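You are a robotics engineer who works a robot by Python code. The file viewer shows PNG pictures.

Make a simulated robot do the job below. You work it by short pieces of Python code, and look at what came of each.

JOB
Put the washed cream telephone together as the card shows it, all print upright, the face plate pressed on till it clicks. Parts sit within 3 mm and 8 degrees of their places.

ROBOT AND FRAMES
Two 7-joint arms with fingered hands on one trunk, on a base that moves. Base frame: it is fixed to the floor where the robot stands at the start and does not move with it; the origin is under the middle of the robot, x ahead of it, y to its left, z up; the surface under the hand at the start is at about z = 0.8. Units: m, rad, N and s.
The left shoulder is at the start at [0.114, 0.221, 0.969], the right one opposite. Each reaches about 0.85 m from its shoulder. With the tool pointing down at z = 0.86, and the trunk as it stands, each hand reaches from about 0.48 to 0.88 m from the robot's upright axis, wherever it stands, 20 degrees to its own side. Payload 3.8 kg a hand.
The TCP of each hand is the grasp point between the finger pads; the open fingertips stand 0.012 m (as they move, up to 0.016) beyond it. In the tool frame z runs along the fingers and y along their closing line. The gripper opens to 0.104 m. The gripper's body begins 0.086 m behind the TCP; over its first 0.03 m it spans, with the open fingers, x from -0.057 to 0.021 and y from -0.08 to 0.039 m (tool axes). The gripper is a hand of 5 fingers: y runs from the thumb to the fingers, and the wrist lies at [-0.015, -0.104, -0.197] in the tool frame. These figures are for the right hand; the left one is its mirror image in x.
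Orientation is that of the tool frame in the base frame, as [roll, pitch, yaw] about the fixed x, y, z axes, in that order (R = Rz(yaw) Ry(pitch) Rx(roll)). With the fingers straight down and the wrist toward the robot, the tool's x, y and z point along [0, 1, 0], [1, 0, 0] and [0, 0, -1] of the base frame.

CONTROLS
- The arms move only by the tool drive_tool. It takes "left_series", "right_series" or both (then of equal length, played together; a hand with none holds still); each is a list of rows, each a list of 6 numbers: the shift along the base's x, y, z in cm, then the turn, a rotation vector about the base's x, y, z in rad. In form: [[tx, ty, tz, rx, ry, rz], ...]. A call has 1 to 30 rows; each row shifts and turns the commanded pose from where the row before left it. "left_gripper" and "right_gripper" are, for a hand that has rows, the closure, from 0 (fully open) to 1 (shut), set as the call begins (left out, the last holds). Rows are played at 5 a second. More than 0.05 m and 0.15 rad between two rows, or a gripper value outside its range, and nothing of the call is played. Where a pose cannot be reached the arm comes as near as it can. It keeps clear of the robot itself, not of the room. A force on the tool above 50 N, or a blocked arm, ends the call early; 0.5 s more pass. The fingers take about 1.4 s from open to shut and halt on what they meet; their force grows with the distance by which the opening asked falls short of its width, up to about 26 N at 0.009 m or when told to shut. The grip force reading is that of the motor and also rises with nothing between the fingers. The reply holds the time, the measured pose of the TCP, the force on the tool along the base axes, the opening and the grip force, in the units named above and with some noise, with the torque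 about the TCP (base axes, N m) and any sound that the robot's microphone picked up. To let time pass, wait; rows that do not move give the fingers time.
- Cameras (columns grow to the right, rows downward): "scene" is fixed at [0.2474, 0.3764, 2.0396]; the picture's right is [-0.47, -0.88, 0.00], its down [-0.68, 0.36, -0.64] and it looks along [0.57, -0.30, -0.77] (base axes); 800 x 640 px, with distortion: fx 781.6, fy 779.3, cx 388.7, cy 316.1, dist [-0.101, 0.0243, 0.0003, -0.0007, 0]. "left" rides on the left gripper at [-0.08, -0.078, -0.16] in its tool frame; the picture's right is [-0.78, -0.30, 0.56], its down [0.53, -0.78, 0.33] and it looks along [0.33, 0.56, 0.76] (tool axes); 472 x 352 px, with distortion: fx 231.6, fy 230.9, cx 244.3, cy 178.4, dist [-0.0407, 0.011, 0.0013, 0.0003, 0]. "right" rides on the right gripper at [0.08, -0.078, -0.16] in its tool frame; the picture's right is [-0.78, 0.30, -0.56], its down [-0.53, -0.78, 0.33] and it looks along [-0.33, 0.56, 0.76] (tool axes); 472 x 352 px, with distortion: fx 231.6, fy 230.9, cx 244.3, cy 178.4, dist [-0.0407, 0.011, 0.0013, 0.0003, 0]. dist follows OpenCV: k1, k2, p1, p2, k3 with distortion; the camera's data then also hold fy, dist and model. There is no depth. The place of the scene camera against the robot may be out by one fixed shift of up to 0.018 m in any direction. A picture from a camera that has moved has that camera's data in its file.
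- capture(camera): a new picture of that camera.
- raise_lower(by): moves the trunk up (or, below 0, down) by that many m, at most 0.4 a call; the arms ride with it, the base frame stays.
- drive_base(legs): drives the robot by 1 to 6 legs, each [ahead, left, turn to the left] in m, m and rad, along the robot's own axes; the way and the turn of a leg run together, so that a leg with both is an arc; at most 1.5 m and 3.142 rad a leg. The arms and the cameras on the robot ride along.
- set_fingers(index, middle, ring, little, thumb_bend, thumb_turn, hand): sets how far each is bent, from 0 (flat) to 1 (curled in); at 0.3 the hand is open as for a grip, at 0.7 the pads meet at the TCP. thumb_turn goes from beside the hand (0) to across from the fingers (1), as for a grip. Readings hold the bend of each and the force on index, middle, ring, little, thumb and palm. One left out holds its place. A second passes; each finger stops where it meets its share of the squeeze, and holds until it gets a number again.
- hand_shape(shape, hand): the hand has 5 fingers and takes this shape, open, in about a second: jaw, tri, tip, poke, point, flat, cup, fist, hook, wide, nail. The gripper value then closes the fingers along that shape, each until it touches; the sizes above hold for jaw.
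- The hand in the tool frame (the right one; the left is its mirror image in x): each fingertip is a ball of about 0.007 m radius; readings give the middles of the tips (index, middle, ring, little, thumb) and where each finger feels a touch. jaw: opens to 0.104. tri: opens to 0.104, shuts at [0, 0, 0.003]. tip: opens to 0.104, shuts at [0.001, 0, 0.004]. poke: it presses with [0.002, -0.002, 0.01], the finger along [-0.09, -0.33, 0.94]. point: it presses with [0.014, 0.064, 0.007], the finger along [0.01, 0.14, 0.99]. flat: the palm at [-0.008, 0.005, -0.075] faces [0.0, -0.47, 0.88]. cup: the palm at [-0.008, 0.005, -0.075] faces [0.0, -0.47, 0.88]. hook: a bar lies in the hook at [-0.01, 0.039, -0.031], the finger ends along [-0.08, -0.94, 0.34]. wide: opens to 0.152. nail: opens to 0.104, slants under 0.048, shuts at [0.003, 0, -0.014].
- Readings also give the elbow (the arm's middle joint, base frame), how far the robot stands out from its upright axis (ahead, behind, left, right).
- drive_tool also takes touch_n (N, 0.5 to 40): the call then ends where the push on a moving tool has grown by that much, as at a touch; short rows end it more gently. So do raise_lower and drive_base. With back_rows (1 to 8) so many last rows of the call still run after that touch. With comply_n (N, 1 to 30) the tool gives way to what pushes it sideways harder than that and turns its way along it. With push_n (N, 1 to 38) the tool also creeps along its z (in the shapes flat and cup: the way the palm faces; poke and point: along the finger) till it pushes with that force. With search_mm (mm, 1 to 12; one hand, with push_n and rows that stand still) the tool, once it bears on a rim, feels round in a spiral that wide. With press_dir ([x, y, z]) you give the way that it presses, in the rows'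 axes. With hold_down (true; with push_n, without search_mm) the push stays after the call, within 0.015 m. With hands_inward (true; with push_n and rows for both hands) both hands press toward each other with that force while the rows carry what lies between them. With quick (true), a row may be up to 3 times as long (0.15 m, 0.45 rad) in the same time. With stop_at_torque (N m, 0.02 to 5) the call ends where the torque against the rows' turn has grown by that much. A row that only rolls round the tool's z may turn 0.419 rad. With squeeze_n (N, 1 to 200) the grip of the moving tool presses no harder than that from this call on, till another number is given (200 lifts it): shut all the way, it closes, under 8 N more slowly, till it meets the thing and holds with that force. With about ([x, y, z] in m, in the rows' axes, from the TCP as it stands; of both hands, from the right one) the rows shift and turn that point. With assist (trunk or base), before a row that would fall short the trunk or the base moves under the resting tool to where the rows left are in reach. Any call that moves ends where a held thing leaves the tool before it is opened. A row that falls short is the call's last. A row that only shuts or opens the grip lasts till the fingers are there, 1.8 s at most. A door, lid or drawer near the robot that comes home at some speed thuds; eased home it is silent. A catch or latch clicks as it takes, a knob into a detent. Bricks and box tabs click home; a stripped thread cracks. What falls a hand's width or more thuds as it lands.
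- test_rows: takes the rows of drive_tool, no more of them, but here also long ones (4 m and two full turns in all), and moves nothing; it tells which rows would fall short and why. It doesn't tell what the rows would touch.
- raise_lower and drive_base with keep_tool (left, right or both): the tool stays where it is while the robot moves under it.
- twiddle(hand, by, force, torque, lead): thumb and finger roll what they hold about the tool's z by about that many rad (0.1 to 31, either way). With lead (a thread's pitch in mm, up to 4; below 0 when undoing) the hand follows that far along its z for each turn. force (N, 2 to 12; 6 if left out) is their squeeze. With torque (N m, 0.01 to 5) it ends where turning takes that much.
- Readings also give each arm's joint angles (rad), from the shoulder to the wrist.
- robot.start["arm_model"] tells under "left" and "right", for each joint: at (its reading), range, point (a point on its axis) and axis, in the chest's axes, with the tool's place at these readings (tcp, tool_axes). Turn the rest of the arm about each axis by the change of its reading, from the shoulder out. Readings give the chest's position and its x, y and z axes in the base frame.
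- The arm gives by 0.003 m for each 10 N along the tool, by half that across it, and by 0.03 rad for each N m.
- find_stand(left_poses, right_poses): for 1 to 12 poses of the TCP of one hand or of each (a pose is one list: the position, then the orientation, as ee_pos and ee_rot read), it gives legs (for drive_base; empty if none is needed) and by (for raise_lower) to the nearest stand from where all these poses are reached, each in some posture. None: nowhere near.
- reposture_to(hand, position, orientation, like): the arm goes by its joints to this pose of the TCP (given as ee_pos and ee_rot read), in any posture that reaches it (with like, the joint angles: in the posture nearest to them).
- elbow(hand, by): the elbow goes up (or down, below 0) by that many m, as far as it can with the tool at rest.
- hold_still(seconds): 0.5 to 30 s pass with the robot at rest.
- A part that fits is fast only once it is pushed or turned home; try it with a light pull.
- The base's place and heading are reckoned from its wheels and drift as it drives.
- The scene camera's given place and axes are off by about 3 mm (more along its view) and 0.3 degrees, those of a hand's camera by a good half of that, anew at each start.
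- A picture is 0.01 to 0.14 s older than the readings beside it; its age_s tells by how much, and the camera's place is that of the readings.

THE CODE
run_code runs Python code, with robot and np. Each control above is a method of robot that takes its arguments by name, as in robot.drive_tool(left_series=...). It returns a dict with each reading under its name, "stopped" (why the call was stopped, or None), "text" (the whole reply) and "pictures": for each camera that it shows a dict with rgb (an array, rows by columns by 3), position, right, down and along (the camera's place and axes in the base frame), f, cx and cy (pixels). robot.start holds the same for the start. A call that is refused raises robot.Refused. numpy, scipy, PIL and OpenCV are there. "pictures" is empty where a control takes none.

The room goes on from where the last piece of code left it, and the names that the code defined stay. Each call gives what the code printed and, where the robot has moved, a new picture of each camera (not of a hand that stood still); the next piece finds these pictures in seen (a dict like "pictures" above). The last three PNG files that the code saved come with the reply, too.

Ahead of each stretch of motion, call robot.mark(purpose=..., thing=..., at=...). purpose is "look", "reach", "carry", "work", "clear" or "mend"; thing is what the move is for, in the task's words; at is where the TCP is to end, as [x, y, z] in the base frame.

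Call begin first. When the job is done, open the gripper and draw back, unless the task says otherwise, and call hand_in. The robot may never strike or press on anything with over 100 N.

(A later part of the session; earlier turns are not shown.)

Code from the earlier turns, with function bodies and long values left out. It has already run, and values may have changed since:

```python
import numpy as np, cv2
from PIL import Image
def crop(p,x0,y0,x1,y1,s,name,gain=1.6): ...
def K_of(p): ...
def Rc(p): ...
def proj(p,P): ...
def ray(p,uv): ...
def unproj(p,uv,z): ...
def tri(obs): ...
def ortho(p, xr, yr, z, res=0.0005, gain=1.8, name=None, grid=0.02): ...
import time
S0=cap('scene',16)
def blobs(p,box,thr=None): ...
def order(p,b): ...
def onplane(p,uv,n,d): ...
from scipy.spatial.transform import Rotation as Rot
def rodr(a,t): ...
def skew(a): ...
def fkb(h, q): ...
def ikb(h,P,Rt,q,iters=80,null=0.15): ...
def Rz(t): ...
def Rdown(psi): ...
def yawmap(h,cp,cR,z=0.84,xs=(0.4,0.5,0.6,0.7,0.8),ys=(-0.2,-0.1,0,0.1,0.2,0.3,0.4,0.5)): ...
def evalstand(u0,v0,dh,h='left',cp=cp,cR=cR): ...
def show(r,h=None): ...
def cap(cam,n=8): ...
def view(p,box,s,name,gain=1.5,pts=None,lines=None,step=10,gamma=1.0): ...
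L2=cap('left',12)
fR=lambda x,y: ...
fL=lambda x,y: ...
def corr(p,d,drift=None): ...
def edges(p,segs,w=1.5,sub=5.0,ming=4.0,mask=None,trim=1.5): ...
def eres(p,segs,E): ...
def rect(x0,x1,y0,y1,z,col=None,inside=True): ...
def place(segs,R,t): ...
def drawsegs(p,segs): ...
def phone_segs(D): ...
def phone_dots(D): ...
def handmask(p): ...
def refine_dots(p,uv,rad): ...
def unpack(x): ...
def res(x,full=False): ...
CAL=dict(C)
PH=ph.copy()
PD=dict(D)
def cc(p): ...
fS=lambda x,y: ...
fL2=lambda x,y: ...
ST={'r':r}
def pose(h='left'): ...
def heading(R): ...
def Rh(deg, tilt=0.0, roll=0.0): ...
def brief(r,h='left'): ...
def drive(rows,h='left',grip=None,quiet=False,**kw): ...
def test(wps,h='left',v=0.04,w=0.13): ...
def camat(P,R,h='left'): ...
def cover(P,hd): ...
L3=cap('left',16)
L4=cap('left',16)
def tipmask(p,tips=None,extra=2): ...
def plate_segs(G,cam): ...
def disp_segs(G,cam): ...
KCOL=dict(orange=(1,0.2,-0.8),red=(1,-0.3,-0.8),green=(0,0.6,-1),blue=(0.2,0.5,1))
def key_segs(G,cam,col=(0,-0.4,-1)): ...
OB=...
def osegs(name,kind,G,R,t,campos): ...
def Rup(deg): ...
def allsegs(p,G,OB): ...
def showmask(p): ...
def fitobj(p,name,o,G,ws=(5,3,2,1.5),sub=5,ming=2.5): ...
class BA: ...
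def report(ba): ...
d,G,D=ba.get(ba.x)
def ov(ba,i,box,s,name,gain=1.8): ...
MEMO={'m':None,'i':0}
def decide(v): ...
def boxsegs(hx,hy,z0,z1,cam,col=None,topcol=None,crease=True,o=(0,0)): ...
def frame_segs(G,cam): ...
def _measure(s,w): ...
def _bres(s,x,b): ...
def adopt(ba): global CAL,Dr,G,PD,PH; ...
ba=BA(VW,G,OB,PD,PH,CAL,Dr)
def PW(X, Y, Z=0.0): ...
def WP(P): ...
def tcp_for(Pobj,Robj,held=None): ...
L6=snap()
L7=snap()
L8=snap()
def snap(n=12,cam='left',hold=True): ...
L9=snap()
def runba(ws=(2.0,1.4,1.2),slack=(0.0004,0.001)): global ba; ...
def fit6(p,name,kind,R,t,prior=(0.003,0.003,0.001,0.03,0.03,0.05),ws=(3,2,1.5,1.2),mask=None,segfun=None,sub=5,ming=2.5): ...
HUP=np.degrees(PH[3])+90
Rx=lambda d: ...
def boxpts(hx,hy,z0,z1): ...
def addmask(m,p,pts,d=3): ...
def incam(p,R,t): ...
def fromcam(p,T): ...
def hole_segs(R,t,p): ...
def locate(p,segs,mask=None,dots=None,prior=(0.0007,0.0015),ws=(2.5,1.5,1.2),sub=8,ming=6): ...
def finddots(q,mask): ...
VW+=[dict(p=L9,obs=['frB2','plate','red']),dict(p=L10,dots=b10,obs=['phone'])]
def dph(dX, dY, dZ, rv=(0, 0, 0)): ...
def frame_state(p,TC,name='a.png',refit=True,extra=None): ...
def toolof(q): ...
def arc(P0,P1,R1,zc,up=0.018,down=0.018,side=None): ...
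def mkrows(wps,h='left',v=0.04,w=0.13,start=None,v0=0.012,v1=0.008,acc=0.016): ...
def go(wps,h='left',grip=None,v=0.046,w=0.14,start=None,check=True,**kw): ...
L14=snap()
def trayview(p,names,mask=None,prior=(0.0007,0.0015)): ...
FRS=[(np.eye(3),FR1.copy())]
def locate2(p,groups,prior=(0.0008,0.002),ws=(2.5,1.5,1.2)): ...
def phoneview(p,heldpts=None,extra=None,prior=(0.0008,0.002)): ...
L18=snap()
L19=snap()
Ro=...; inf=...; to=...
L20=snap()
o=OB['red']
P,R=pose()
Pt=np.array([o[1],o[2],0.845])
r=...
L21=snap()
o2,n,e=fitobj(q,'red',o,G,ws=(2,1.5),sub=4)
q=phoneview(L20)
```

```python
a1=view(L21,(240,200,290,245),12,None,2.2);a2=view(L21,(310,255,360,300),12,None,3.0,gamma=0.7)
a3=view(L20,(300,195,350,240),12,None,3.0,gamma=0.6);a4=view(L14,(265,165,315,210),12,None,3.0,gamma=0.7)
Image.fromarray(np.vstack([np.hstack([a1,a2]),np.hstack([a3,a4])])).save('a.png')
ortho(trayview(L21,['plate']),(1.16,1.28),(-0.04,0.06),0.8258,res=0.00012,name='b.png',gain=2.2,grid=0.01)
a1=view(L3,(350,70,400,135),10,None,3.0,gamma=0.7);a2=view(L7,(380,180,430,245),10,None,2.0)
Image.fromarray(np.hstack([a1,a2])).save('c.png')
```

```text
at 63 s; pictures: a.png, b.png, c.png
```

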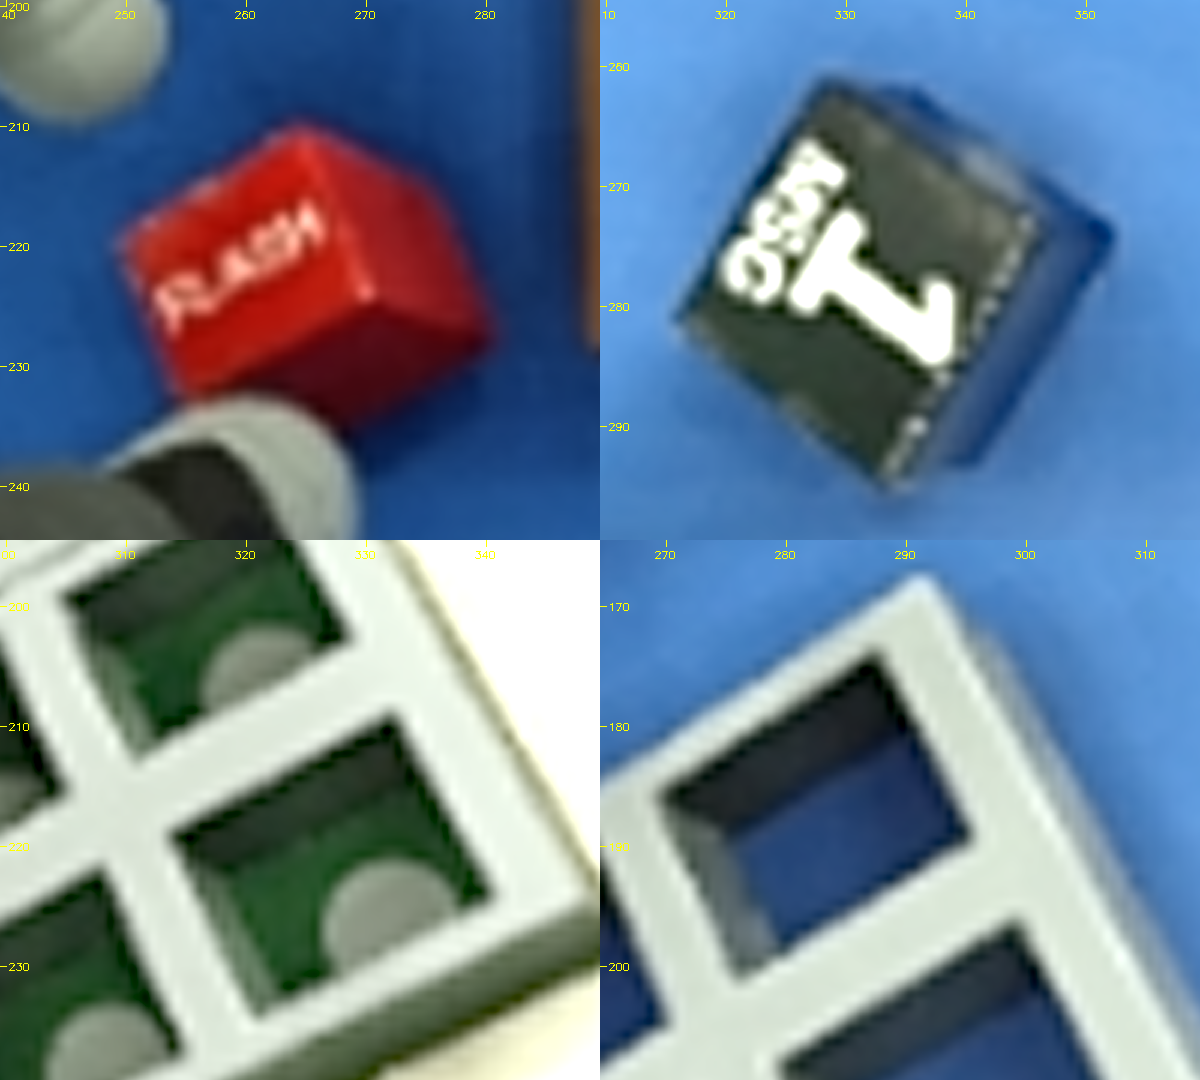

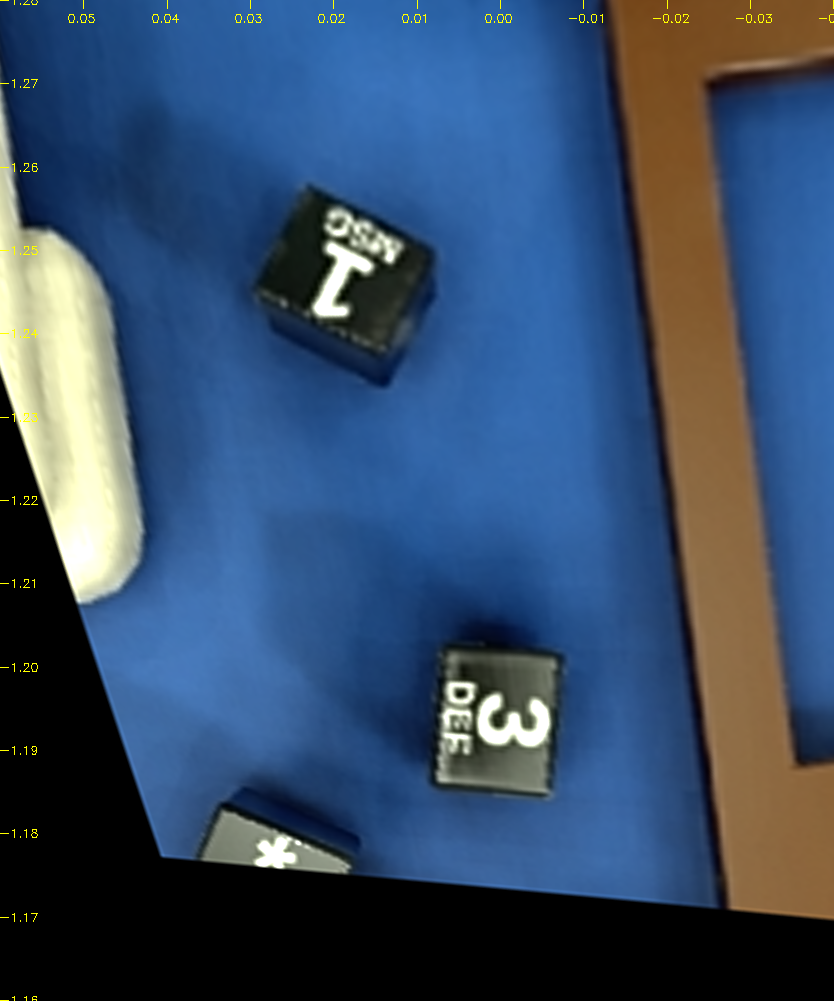

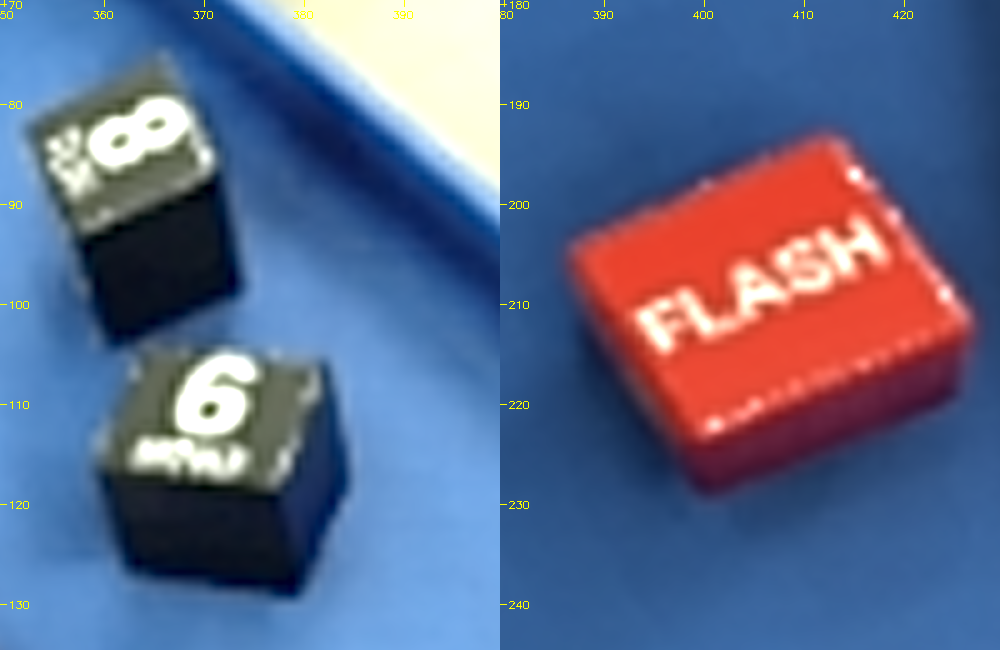

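```python
def rbox(hx,hy,z0,z1,rho,cam,col,o=(0,0),parts='tbv',cut=0.):
    """silhouette of a box with rounded edges"""
    cx,cy=o;ix,iy=hx-rho,hy-rho;c=np.array([(cx-ix,cy-iy),(cx+ix,cy-iy),(cx+ix,cy+iy),(cx-ix,cy+iy)]);N=np.array([(0,-1),(1,0),(0,1),(-1,0)])
    f=decide([bool((cam[:2]-c[i])@N[i]>rho) for i in range(4)]);s=[];ctr=np.array([cx,cy,(z0+z1)/2])
    def seg(A,B):
        u=(B-A)/np.linalg.norm(B-A);n=np.cross(u,(A+B)/2-cam);n/=np.linalg.norm(n)
        if n@((A+B)/2-ctr)<0: n=-n
        s.append((A+rho*n+cut*u,B+rho*n-cut*u,(-n*0.001,col)))
    for i in range(4):
        A,B=c[i],c[(i+1)%4]
        if f[i]:
            if 'b' in parts: seg(np.r_[A,z0+rho],np.r_[B,z0+rho])
        elif 't' in parts: seg(np.r_[A,z1-rho],np.r_[B,z1-rho])
        if f[i]!=f[(i+1)%4] and 'v' in parts: seg(np.r_[B,z0+rho],np.r_[B,z1-rho])
    return s
def key_segs(G,cam,col=(0,-0.4,-1)): return rbox(G['ka'],G['kb'],0,G['kh'],0.0008,cam,col)
def tray_segs(G,cam): return rbox(G['ta'],G['tb'],-0.004,G['th'],0.002,cam,(-1,-0.7,0),parts='t',cut=0.015)
def hs_segs(G,cam):
    w=(1,0.8,0.3);s=rbox(G['sa'],G['sl'],G['s0'],G['s1'],0.005,cam,w,parts='tb')
    out=[]
    for A,B,pl in s:
        if abs(A[1]-B[1])>0.05: out.append((A+(B-A)*0.3,A+(B-A)*0.7,pl))
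    for sg in(-1,1):
        for A,B,pl in rbox(G['ca'],G['cb'],0,G['ch'],0.006,cam,w,o=(0,sg*G['cy']),parts='tb'):
            if abs(A[1]-B[1])>0.01 or decide(bool(abs(A[1])>G['cy'] and A[2]<0.01)): out.append((A,B,pl))
    return out
def osegs(name,kind,G,R,t,campos):
    cam=R.T@(campos-t)
    s={'frame':frame_segs,'plate':plate_segs,'disp':disp_segs,'tray':tray_segs,'hs':hs_segs}[kind](G,cam) if kind!='key' else key_segs(G,cam,KCOL.get(name,(0,-0.4,-1)))
    return place(s,R,t)
def _deps2(s,b):
    i,name,E,_=b;p=s.views[i]['p'];ks=[p['cam'],('V',i),('dr',p.get('set',2))]
    if name in('dots','phone'): ks+=['PH']+[k for k in s.idx if k[0]=='PD']
    else:
        pre=dict(frame=('fa','fb','fh','hx','hy','fp'),plate=('pa','p0','p1','ph','wa','wb','va','vb','vy'),disp=('ga','gb','gh','da','db','dh'),key=('ka','kb','kh'),tray=('ta','tb','th'),hs=('sa','sl','s0','s1','ca','cb','ch','cy'))[s.kind[name]]
        ks+=[('O',name),('G','zf')]+[('G',k) for k in pre]
    return np.concatenate([np.arange(len(s.x))[s.idx[k]] for k in ks if k in s.idx])
BA.deps=_deps2
G.update(ka=.009,kb=.0076,kh=.022,ta=.144,tb=.226,th=.012,sa=.016,sl=.088,s0=.018,s1=.034,ca=.0235,cb=.0235,ch=.022,cy=.068)
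OB['tray']=['tray',1.268,0.000,7.7];OB['hs']=['hs',1.303,0.078,7.0]
OB['1']=['key',1.2473,0.0183,153.];OB['#']=['key',1.4745,-0.1035,-58.];OB['blue']=['key',1.4735,-0.0495,-50.]
OB['green']=['key',1.364,0.133,0.];OB['j']=['key',1.403,0.133,0.];OB['k']=['key',1.452,0.122,45.]
ks=['tray','hs','1','#','blue','green','j','k']
Sc=cc(S0);view(S0,(200,200,440,405),5,'a.png',2.0,step=20,lines=drawsegs(Sc,allsegs(Sc,G,{k:OB[k] for k in ks})))
q=cc(L3);view(L3,(120,40,472,352),3.5,'b.png',1.8,step=20,lines=drawsegs(q,allsegs(q,G,{k:OB[k] for k in ks})))
q=cc(L8);view(L8,(150,0,472,352),3.5,'c.png',1.8,step=20,lines=drawsegs(q,allsegs(q,G,{k:OB[k] for k in ks})))
```

```text
at 63 s; pictures: a.png, b.png, c.png
```

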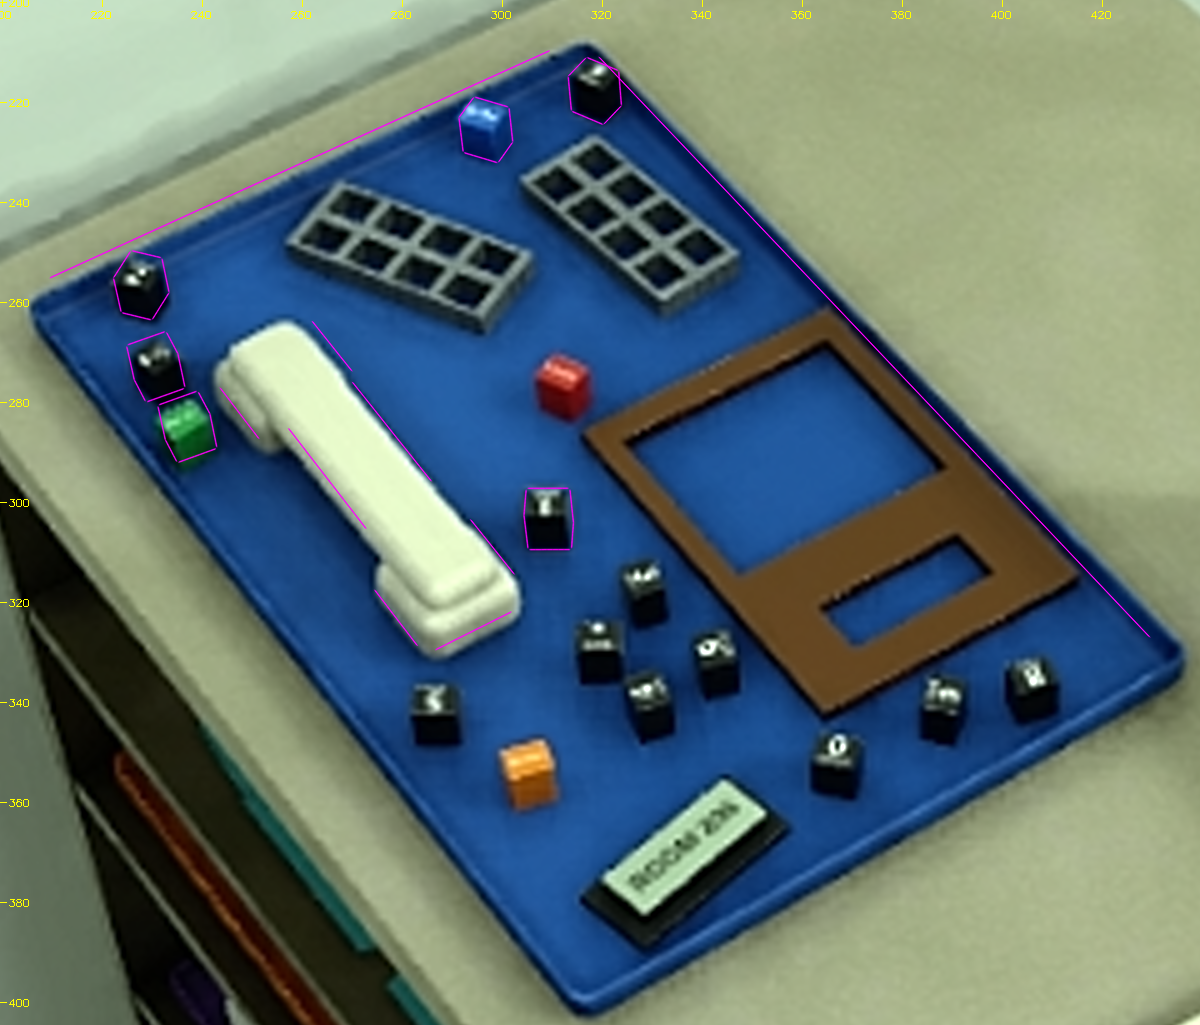

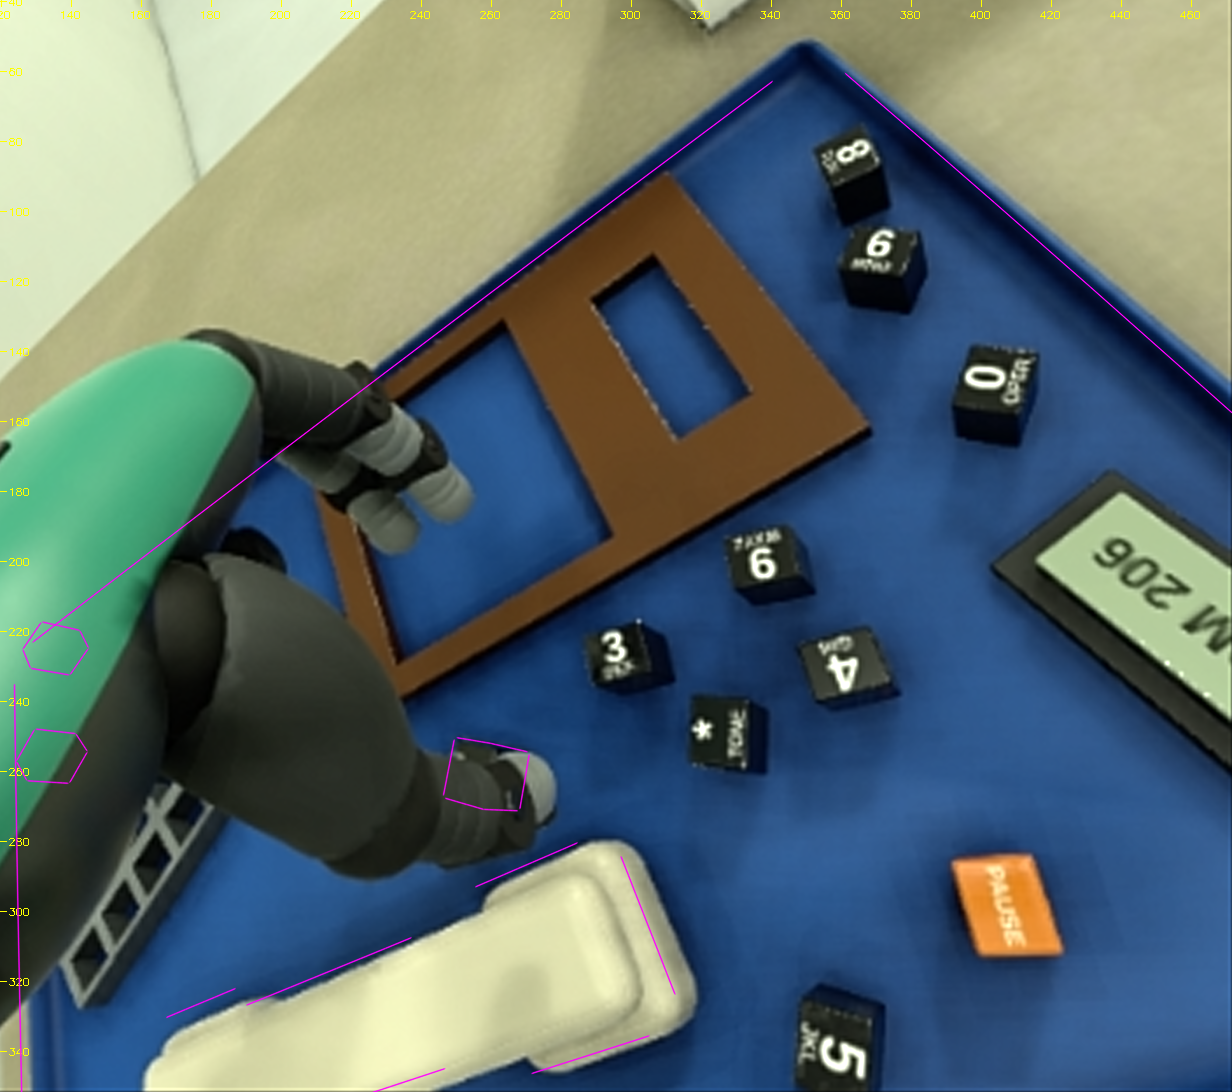

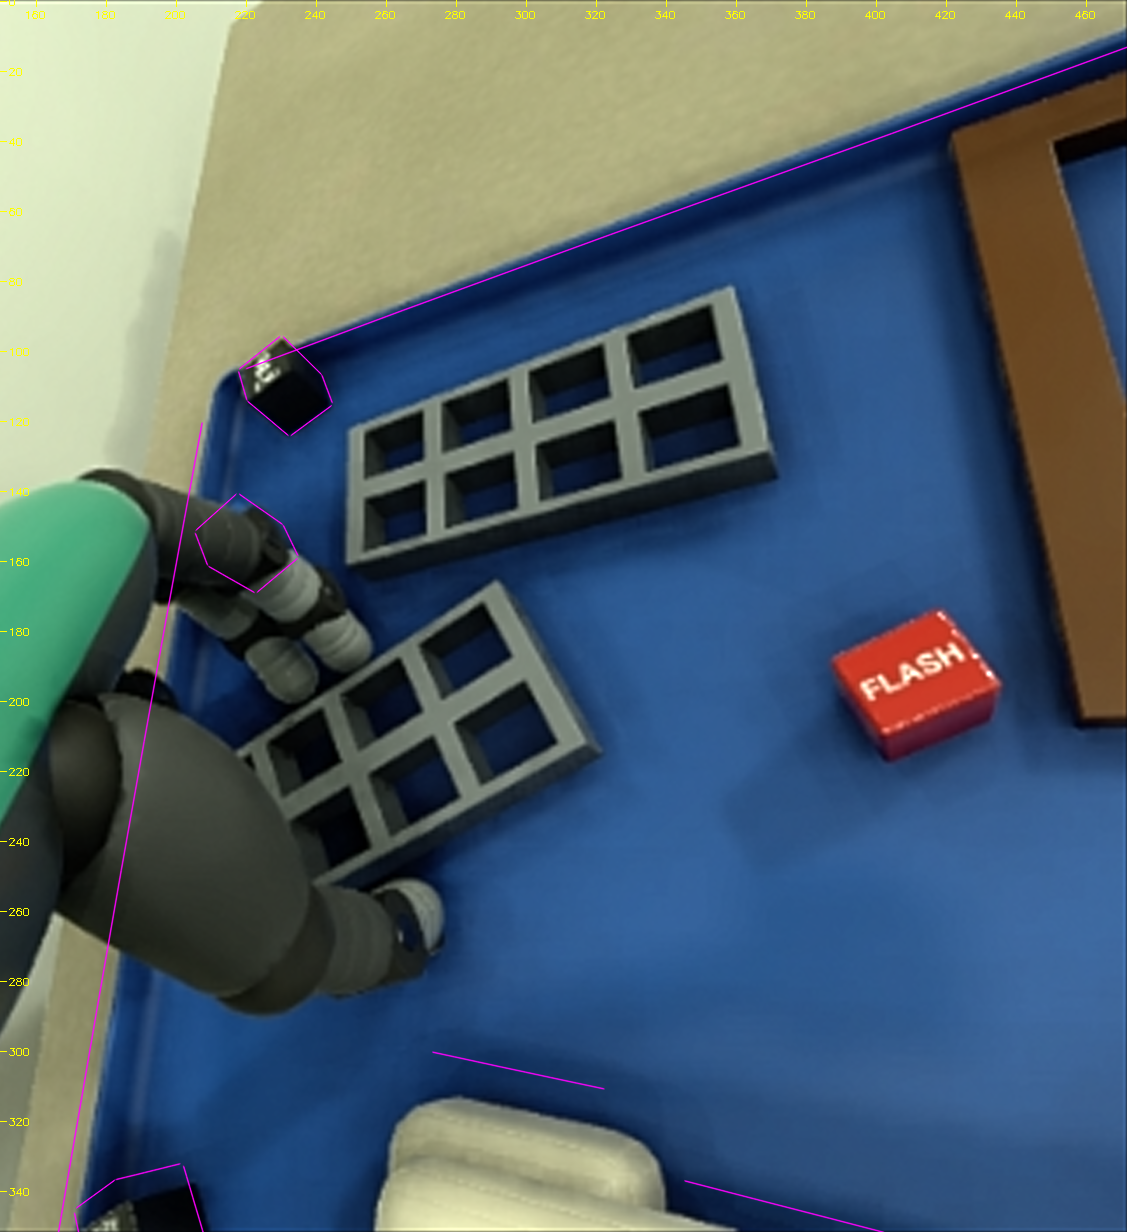

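```python
WX={}
def _measure(s,w):
    d,G,D=s.get(s.x);s.blocks=[]
    for i,v in enumerate(s.views):
        q=s.cam(d,i)
        if v.get('dots') is not None: s.blocks.append((i,'dots',None,None))
        for name in v['obs']:
            MEMO['m']=[];MEMO['i']=0;sg=s.segs(d,G,D,name,q['position']);m=MEMO['m'];MEMO['m']=None
            big=name in('phone','plate','disp','tray','hs')
            E=edges(q,sg,w=w*WX.get(name,1),sub=(14 if name=='tray' else 8) if big else 5,ming=12 if name in('phone','hs','tray') else 2.5,mask=v['p'].get('mask'))
            if E: s.blocks.append((i,name,E,(q['position'].copy(),m)))
BA.measure=_measure
OB['tray']=['tray',1.2665,-0.003,7.7];G.update(tb=.221,ta=.144);OB['hs']=['hs',1.299,0.081,10.2]
for k in ('green','j','k'): OB[k][1]-=0.002
VW[0]['obs']+=['tray','hs','1','#','blue','green','j','k']
for v in VW:
    if v['p'] is L3: v['obs']+=['tray','hs']
    if v['p'] is L4: v['obs']+=['tray']
    if v['p'] is L6: v['obs']+=['tray','blue']
    if v['p'] is L7 or v['p'] is L8 or v['p'] is L9: v['obs']+=['tray','hs','#']
    if v['p'] is L2: v['obs']+=['tray','1','#','blue']
VW+=[dict(p=L14,obs=['frB2','plate','red','tray']),dict(p=L21,obs=['plate','red','tray','hs','1','3','*'])]
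t=time.time()
WX.update(tray=3,hs=3);runba(ws=(2.0,1.5,1.2),slack=(0.0006,0.0012));WX.clear();runba(ws=(1.5,1.2),slack=(0.0006,0.0012));print(time.time()-t)
d,_,_=ba.get(ba.x);ds,Gs,_=ba.get(ba.sd)
print(CAL,PH);print({k:'%.2f+-%.2f'%(v*1000,Gs[k]*1000) for k,v in G.items()})
for k,o in OB.items(): print(k,np.round(o[1:],4))
ov(ba,0,(200,200,440,405),5,'a.png',2.0);ov(ba,len(VW)-1,(120,40,472,352),3.5,'b.png');ov(ba,6,(120,40,472,352),3.5,'c.png')
```

```text
60.92955756187439
{'left': array([-0.0002,  0.0009,  0.0015,  0.0035, -0.0013, -0.0007]), 'right': array([-0.0008,  0.0024,  0.0004,  0.0039, -0.0009,  0.0015]), 'scene': array([ 0.0159,  0.006 ,  0.0108, -0.0005,  0.0026,  0.0094])} [ 0.765  -0.0928  0.8263 -3.0639]
{'fa': '50.63+-0.05', 'fb': '21.79+-0.03', 'fh': '12.56+-0.09', 'hx': '9.40+-0.02', 'hy': '7.94+-0.02', 'pa': '62.86+-0.07', 'p0': '-59.87+-0.08', 'p1': '123.93+-0.18', 'ph': '7.57+-0.17', 'wa': '51.71+-0.07', 'wb': '45.40+-0.07', 'va': '34.33+-0.21', 'vb': '13.34+-0.11', 'vy': '89.84+-0.14', 'ga': '32.96+-0.20', 'gb': '11.91+-0.08', 'gh': '14.24+-0.42', 'da': '39.94+-0.20', 'db': '17.79+-0.12', 'dh': '5.93+-0.72', 'ka': '8.83+-0.04', 'kb': '7.47+-0.03', 'kh': '21.89+-0.20', 'zf': '804.47+-0.29', 'fp': '22.01+-0.04', 'ta': '144.31+-3.72', 'tb': '224.67+-0.35', 'th': '11.23+-0.43', 'sa': '17.21+-0.33', 'sl': '87.99+-4.00', 's0': '21.26+-1.48', 's1': '35.44+-2.01', 'ca': '22.75+-0.12', 'cb': '23.74+-3.75', 'ch': '26.35+-1.22', 'cy': '68.26+-3.75'}
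frB [  1.392   -0.0825 -75.8105]
frA [  1.418    0.0107 -54.471 ]
plate [  1.2378  -0.0838 187.6368]
disp [ 1.0686  0.0402 19.7176]
8 [  1.0769  -0.1148 171.8945]
6 [   1.0839   -0.0793 -132.5154]
0 [  1.0785  -0.0294 -40.9963]
9 [ 1.1461 -0.0097 80.5142]
4 [ 1.1389  0.0229 86.5886]
3 [  1.1927   0.001  -94.7972]
* [  1.1729   0.0292 -23.7897]
5 [  1.1727   0.0993 152.7481]
orange [  1.1289   0.079  171.3021]
red [  1.3109  -0.0157 -57.9748]
frB2 [  1.389   -0.0734 -77.215 ]
# [  1.4734  -0.1034 -60.414 ]
blue [  1.4729  -0.0479 -50.    ]
tray [ 1.2654 -0.0053  8.4379]
hs [1.2972 0.0815 8.3984]
1 [  1.2469   0.0194 152.6902]
green [1.3577 0.1364 4.0194]
j [1.4002 0.1332 5.4827]
k [ 1.4499  0.1234 42.5379]
at 63 s; pictures: a.png, b.png, c.png
```

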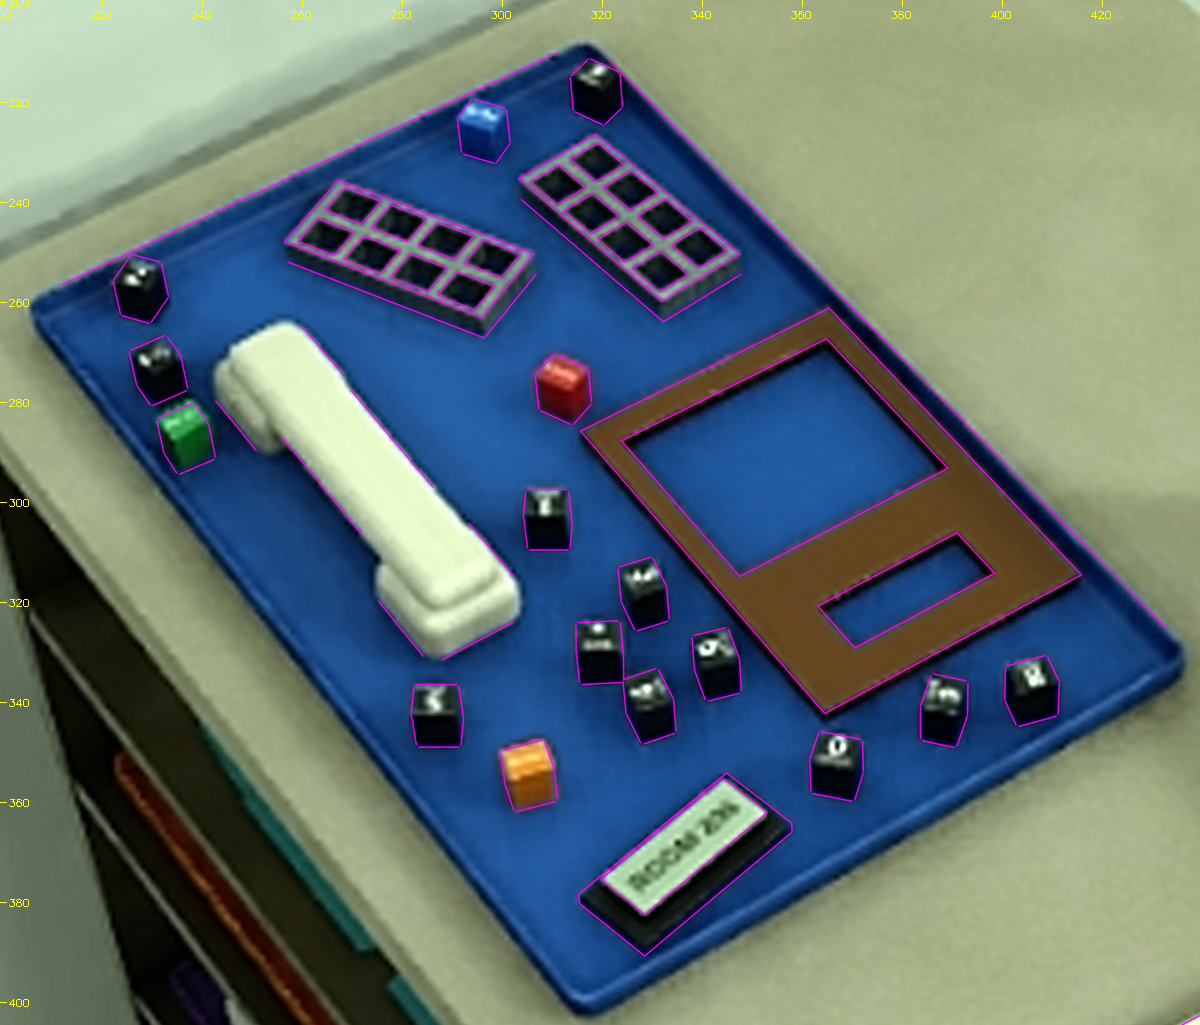

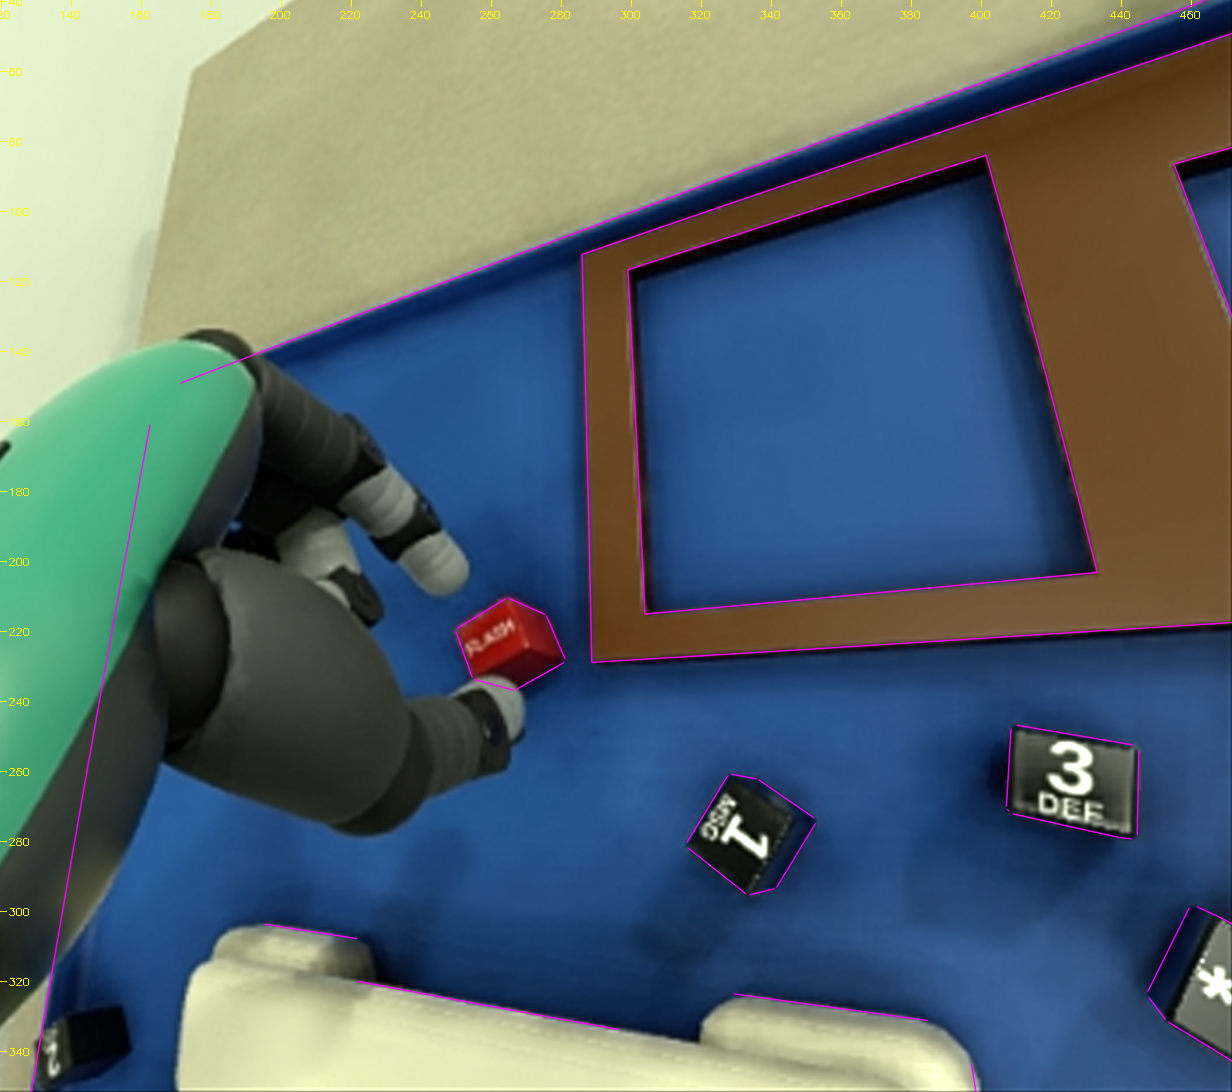

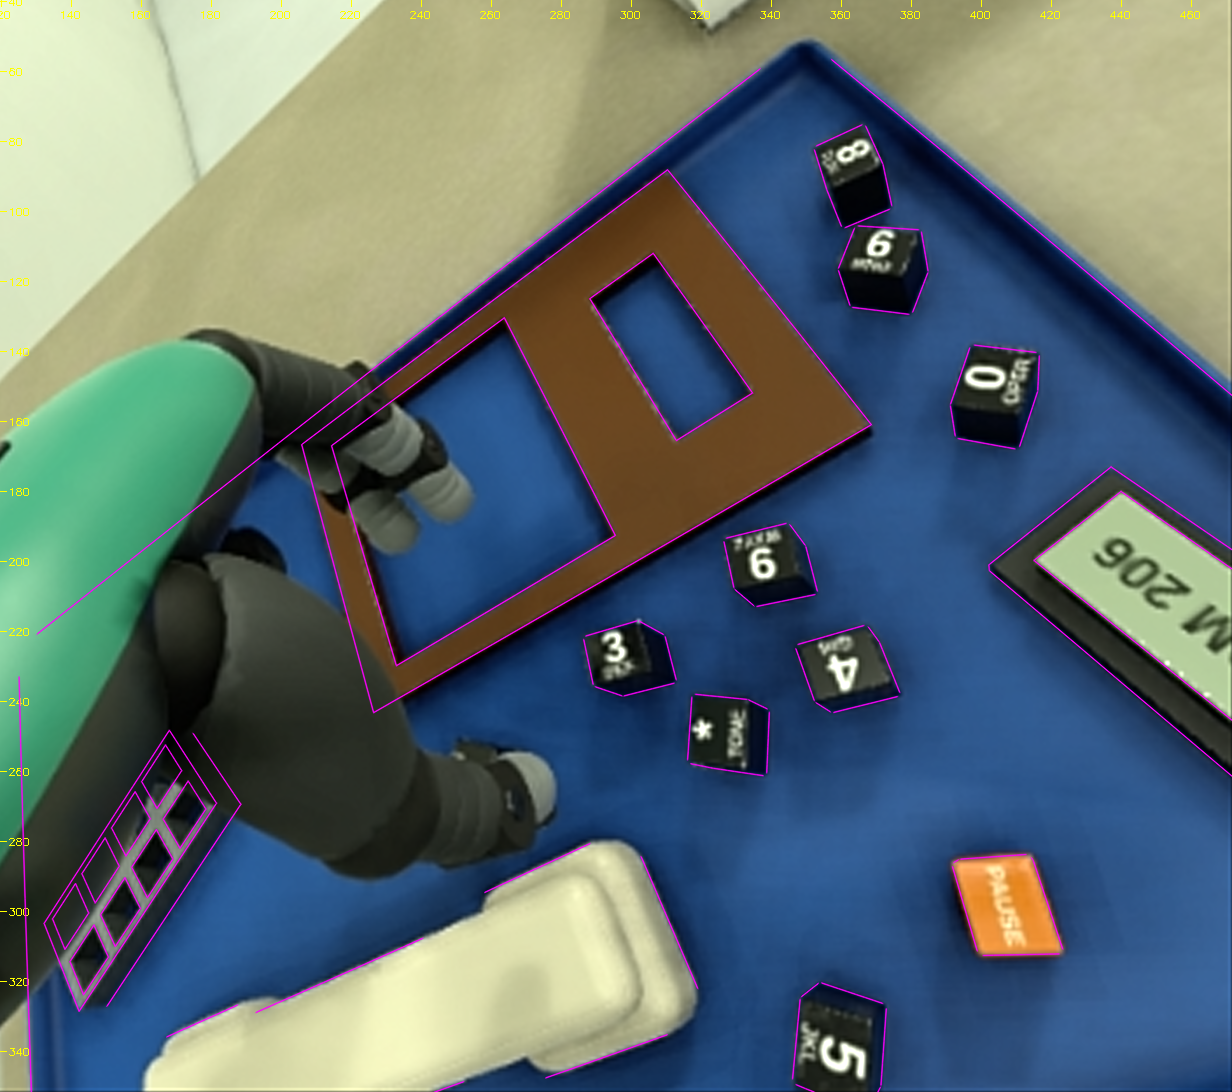

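```python
OB['2']=OB.pop('k');OB['7']=OB.pop('j');VW[0]['obs']=[{'k':'2','j':'7'}.get(n,n) for n in VW[0]['obs']]
TRAY=['plate','disp','tray','hs','1','2','3','4','5','6','7','8','9','0','*','#','red','blue','orange','green']
KEYS=TRAY[4:]
SLOT={k:(i%4,i//4) for i,k in enumerate(['1','2','3','red','4','5','6','blue','7','8','9','orange','*','0','#','green'])}
NAME=dict(red='FLASH',blue='MUTE',orange='PAUSE',green='REDIAL');nm=lambda k:NAME.get(k,k)+' key'
def tipmask(p,tips=None,extra=1.5):
    m=np.zeros((352,472),np.uint8)
    cv2.fillPoly(m,[np.array([(0,220),(45,225),(108,158),(150,133),(182,130),(198,150),(206,200),(192,250),(168,270),(152,312),(122,352),(0,352)],np.int32)],1)
    tips=np.array(p['tips'] if tips is None else tips);q=corr(camat(np.zeros(3),np.eye(3)),CAL['left'])
    def circ(P,rad):
        c=proj(q,P);rr=rad*231/np.linalg.norm(P-q['position'])+extra;an=np.linspace(0,6.3,16);return c+rr*np.c_[np.cos(an),np.sin(an)]
    def hull(pts): cv2.fillPoly(m,[cv2.convexHull(np.round(np.vstack(pts)).astype(np.int32))],1)
    for i in range(4):
        if tips[i][2]>-0.03: hull([[(175,131),(195,135),(228,148),(195,180)],circ(tips[i],0.007),circ(tips[i]+[0,0.010,-0.02],0.009)])
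    hull([[(190,180),(218,184),(231,205),(231,220),(200,215)]])
    hull([circ(tips[4],0.007),circ(tips[4]+[0,-0.010,-0.018],0.0095)])
    hull([[(165,200),(200,196),(222,213),(165,262),(215,290),(238,287)],circ(tips[4]+[0,-0.010,-0.018],0.0095)])
    return m
def objpose(k): o=OB[k];return Rup(o[3]),np.array([o[1],o[2],G['zf']])
def keybox(m=0.): return boxpts(G['ka']+m,G['kb']+m,0,G['kh'])
def trayview(p,skip=(),mask=None,prior=(0.0008,0.002)):
    q=cc(p);m=p['mask'].copy() if mask is None else mask
    for k in skip:
        if OB[k][0]=='key': R,t=objpose(k);m=addmask(m,q,keybox(0.002)@R.T+t,2)
    names=[k for k in TRAY if k not in skip and k not in UNSURE];m2=m.copy()
    for k in TRAY:
        if OB[k][0]=='key':
            R,t=objpose(k);uv=proj(q,t)
            if -50<uv[0]<520 and -50<uv[1]<400: m2=addmask(m2,q,keybox()@R.T+t,2)
    sub=lambda kinds:allsegs(q,G,{k:OB[k] for k in names if OB[k][0] in kinds})
    return locate2(q,[(sub(['plate','disp']),m2,10,3,0.35),(sub(['key']),m,5,2.5,0.35),(sub(['tray','hs']),m2,14,12,0.6)],prior)
UNSURE={'blue','2','7','green'}
def keyfit(q,k,R,t,prior=(0.002,0.002,0.0001,0.001,0.001,0.05),ws=(2.5,1.8,1.3),mask=None):
    sf=lambda R_,t_,p_:osegs(k,'key',G,R_,t_,p_['position'])
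    return fit6(q,k,'key',R,t,prior=prior,ws=ws,segfun=sf,sub=2.5,ming=2.0,mask=mask)
def uphd(R): return np.degrees(np.arctan2(R[1,1],R[0,1]))
def wrap(d): return (d+180)%360-180
ZG=0.8272
def keyrel(p,k,name=None,**kw):
    q=trayview(p,skip=[k]);R,t,inf=keyfit(q,k,*objpose(k),**kw);P,Rt=toolof(q)
    tips=np.array(p['tips']);c=Rt.T@(t+R@[0,0,G['kh']-0.002]-P)
    print(k,'cam',q['inf'],'tool',P,'key',t[:2],'%.1f'%uphd(R),'n',inf['n'],inf['med'],'| key top-2 in tool',(c*1000).round(2),'tips mid',((tips[0]+tips[4])*500).round(2),'dyaw %.1f'%wrap(uphd(R)-uphd(Rt)))
    im=view(p,(225,185,295,255),9,name,2.5,lines=drawsegs(q,osegs(k,'key',G,R,t,q['position'])),pts=proj(q,tips[[0,4]]@Rt.T+P),gamma=0.8)
    return dict(q=q,R=R,t=t,P=P,Rt=Rt,c=c,im=im,inf=inf)
k='red';o=OB[k];q=trayview(L21);P,R=toolof(q);Rg=Rh(o[3])
r=go([(np.array([o[1],o[2],ZG+0.008])+Rg[:,1]*0.0009,Rg),(np.array([o[1],o[2],ZG])+Rg[:,1]*0.0009,Rg)],start=(P,R),v=0.012,check=False)
La=snap();brief(ST['r']);Ka=keyrel(La,k,'a.png')
```

```text
t 64.0 stop None P [ 1.3124 -0.0162  0.8259] hd -58.1 zaxis [-0.003 -0.   ] F [-0.6, 0.7, -0.1] w 0.0245 ff [0.1, 0.0, 0.0, 0.0, 0.0, 0.0] elb [1.3795, 0.388, 0.9867] q [1.778, 1.766, -1.255, 2.103, 1.136, -1.326, 1.025] {"left joints allow a turn about the tool's z of": [2.618, -0.873]}
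t 64.5 stop None P [ 1.3122 -0.0163  0.8259] hd -58.1 zaxis [-0.003 -0.   ] F [-0.9, 0.3, -0.1] w 0.0245 ff [0.0, 0.0, 0.1, 0.0, 0.0, 0.0] elb [1.3795, 0.388, 0.9867] q [1.78, 1.766, -1.255, 2.103, 1.136, -1.326, 1.025] {'left_mean force': [0.05, -0.16, 0.19], 'right_mean force': [0.04, 0.17, 0.18]}
red cam {'n': [108, 41, 38], 'med': [0.13, 0.14, 0.05], 'x': array([ 1. , -0. ,  0.6,  0.1, -0.5, -0.6])} tool [ 1.3126 -0.0161  0.827 ] key [ 1.3109 -0.0159] -57.7 n 21 0.07 | key top-2 in tool [-1.27 -1.    2.65] tips mid [ 0.   -0.95  2.9 ] dyaw 0.5
at 65 s; pictures: scene, left, a.png
```

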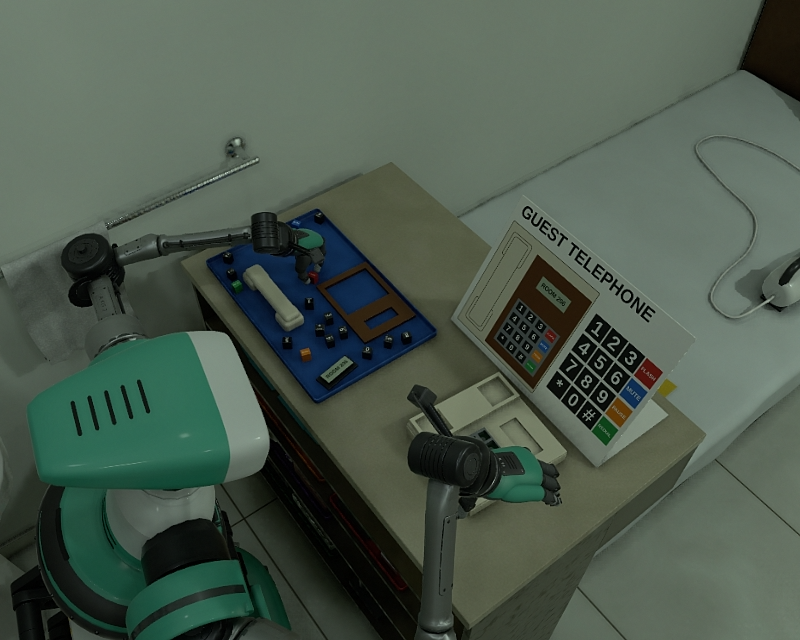

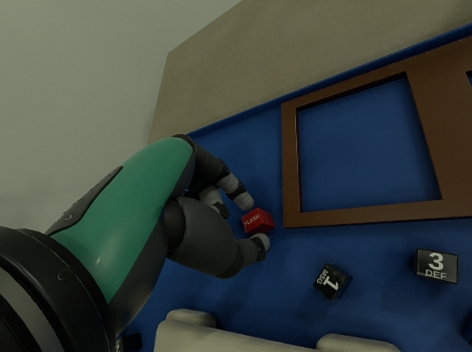

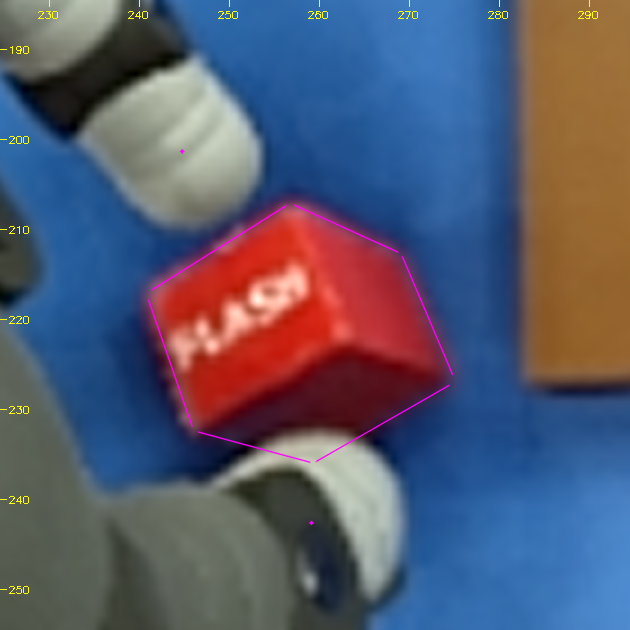

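```python
def close_on(K,p,sq=8):
    tips=np.array(p['tips']);d=K['c']-np.r_[(tips[0]+tips[4])[:2]/2,0.0027]
    d=K['Rt']@d;dy=np.radians(wrap(uphd(K['R'])-uphd(K['Rt'])+45)%90-45)
    return drive([[*(d*100).tolist(),0,0,float(dy)],[0]*6,[0]*6],grip=1.0,squeeze_n=sq)
r=close_on(Ka,La)
Lb=snap();brief(ST['r']);print(Lb['tips'])
Kb=keyrel(Lb,k,'a.png')
Kb2=keyrel(Lb,k,'b.png',prior=(0.002,0.002,0.0003,0.05,0.05,0.05));print(Kb2['inf'])
```

```text
t 65.6 stop None P [ 1.311  -0.0172  0.8267] hd -57.6 zaxis [-0.005  0.002] F [-0.3, -0.6, 0.2] w 0.014 ff [5.3, 0.1, 0.0, 0.0, 5.2, 0.0] elb [1.3813, 0.3856, 0.9822] q [1.78, 1.759, -1.251, 2.101, 1.133, -1.337, 1.033] {'left_mean force': [0.28, 0.03, -0.01], 'left_touch': [[-0.001, 0.0082, 0.0024], None, None, None, [0.0004, -0.0058, 0.0033]], 'right_mean force': [-0.25, 0.22, 0.04], "left joints allow a turn about the tool's z of": [2.618, -0.873]}
t 66.1 stop None P [ 1.311  -0.0171  0.8267] hd -57.6 zaxis [-0.005  0.002] F [-0.7, -0.7, -0.2] w 0.0124 ff [6.8, 0.0, 0.1, 0.1, 6.6, 0.0] elb [1.3786, 0.3871, 0.9847] q [1.778, 1.759, -1.251, 2.101, 1.133, -1.337, 1.035] {'left_mean force': [-0.15, -0.18, -0.29], 'left_touch': [[0.0, 0.0091, 0.0034], None, None, None, [0.0005, -0.0059, 0.0031]], 'right_mean force': [-0.09, -0.11, -0.14]}
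[[-0.001, 0.0125, 0.0048], [0.0074, -0.0035, -0.0529], [0.0255, -0.007, -0.0613], [0.0357, -0.0081, -0.0669], [-0.0002, -0.0123, 0.0029]]
red cam {'n': [109, 40, 39], 'med': [0.14, 0.12, 0.06], 'x': array([-0.1, -1. , -0.1,  0. ,  0.1, -1.2])} tool [ 1.3121 -0.0173  0.8274] key [ 1.3119 -0.0174] -58.2 n 11 0.11 | key top-2 in tool [-0.25  0.04  3.01] tips mid [-0.6   0.1   3.85] dyaw -0.5
red cam {'n': [109, 40, 39], 'med': [0.14, 0.12, 0.06], 'x': array([-0.1, -1. , -0.1,  0. ,  0.1, -1.2])} tool [ 1.3121 -0.0173  0.8274] key [ 1.3118 -0.0172] -57.5 n 12 0.06 | key top-2 in tool [-0.29  0.63  2.98] tips mid [-0.6   0.1   3.85] dyaw 0.1
{'n': 12, 'med': 0.06, 'x': array([ 0.0009, -0.0015,  0.0001,  0.0375,  0.0198,  0.0087]), 'sd': array([0.0003, 0.0002, 0.0003, 0.0259, 0.0359, 0.0324])}
at 66 s; pictures: scene, left, a.png, b.png
```

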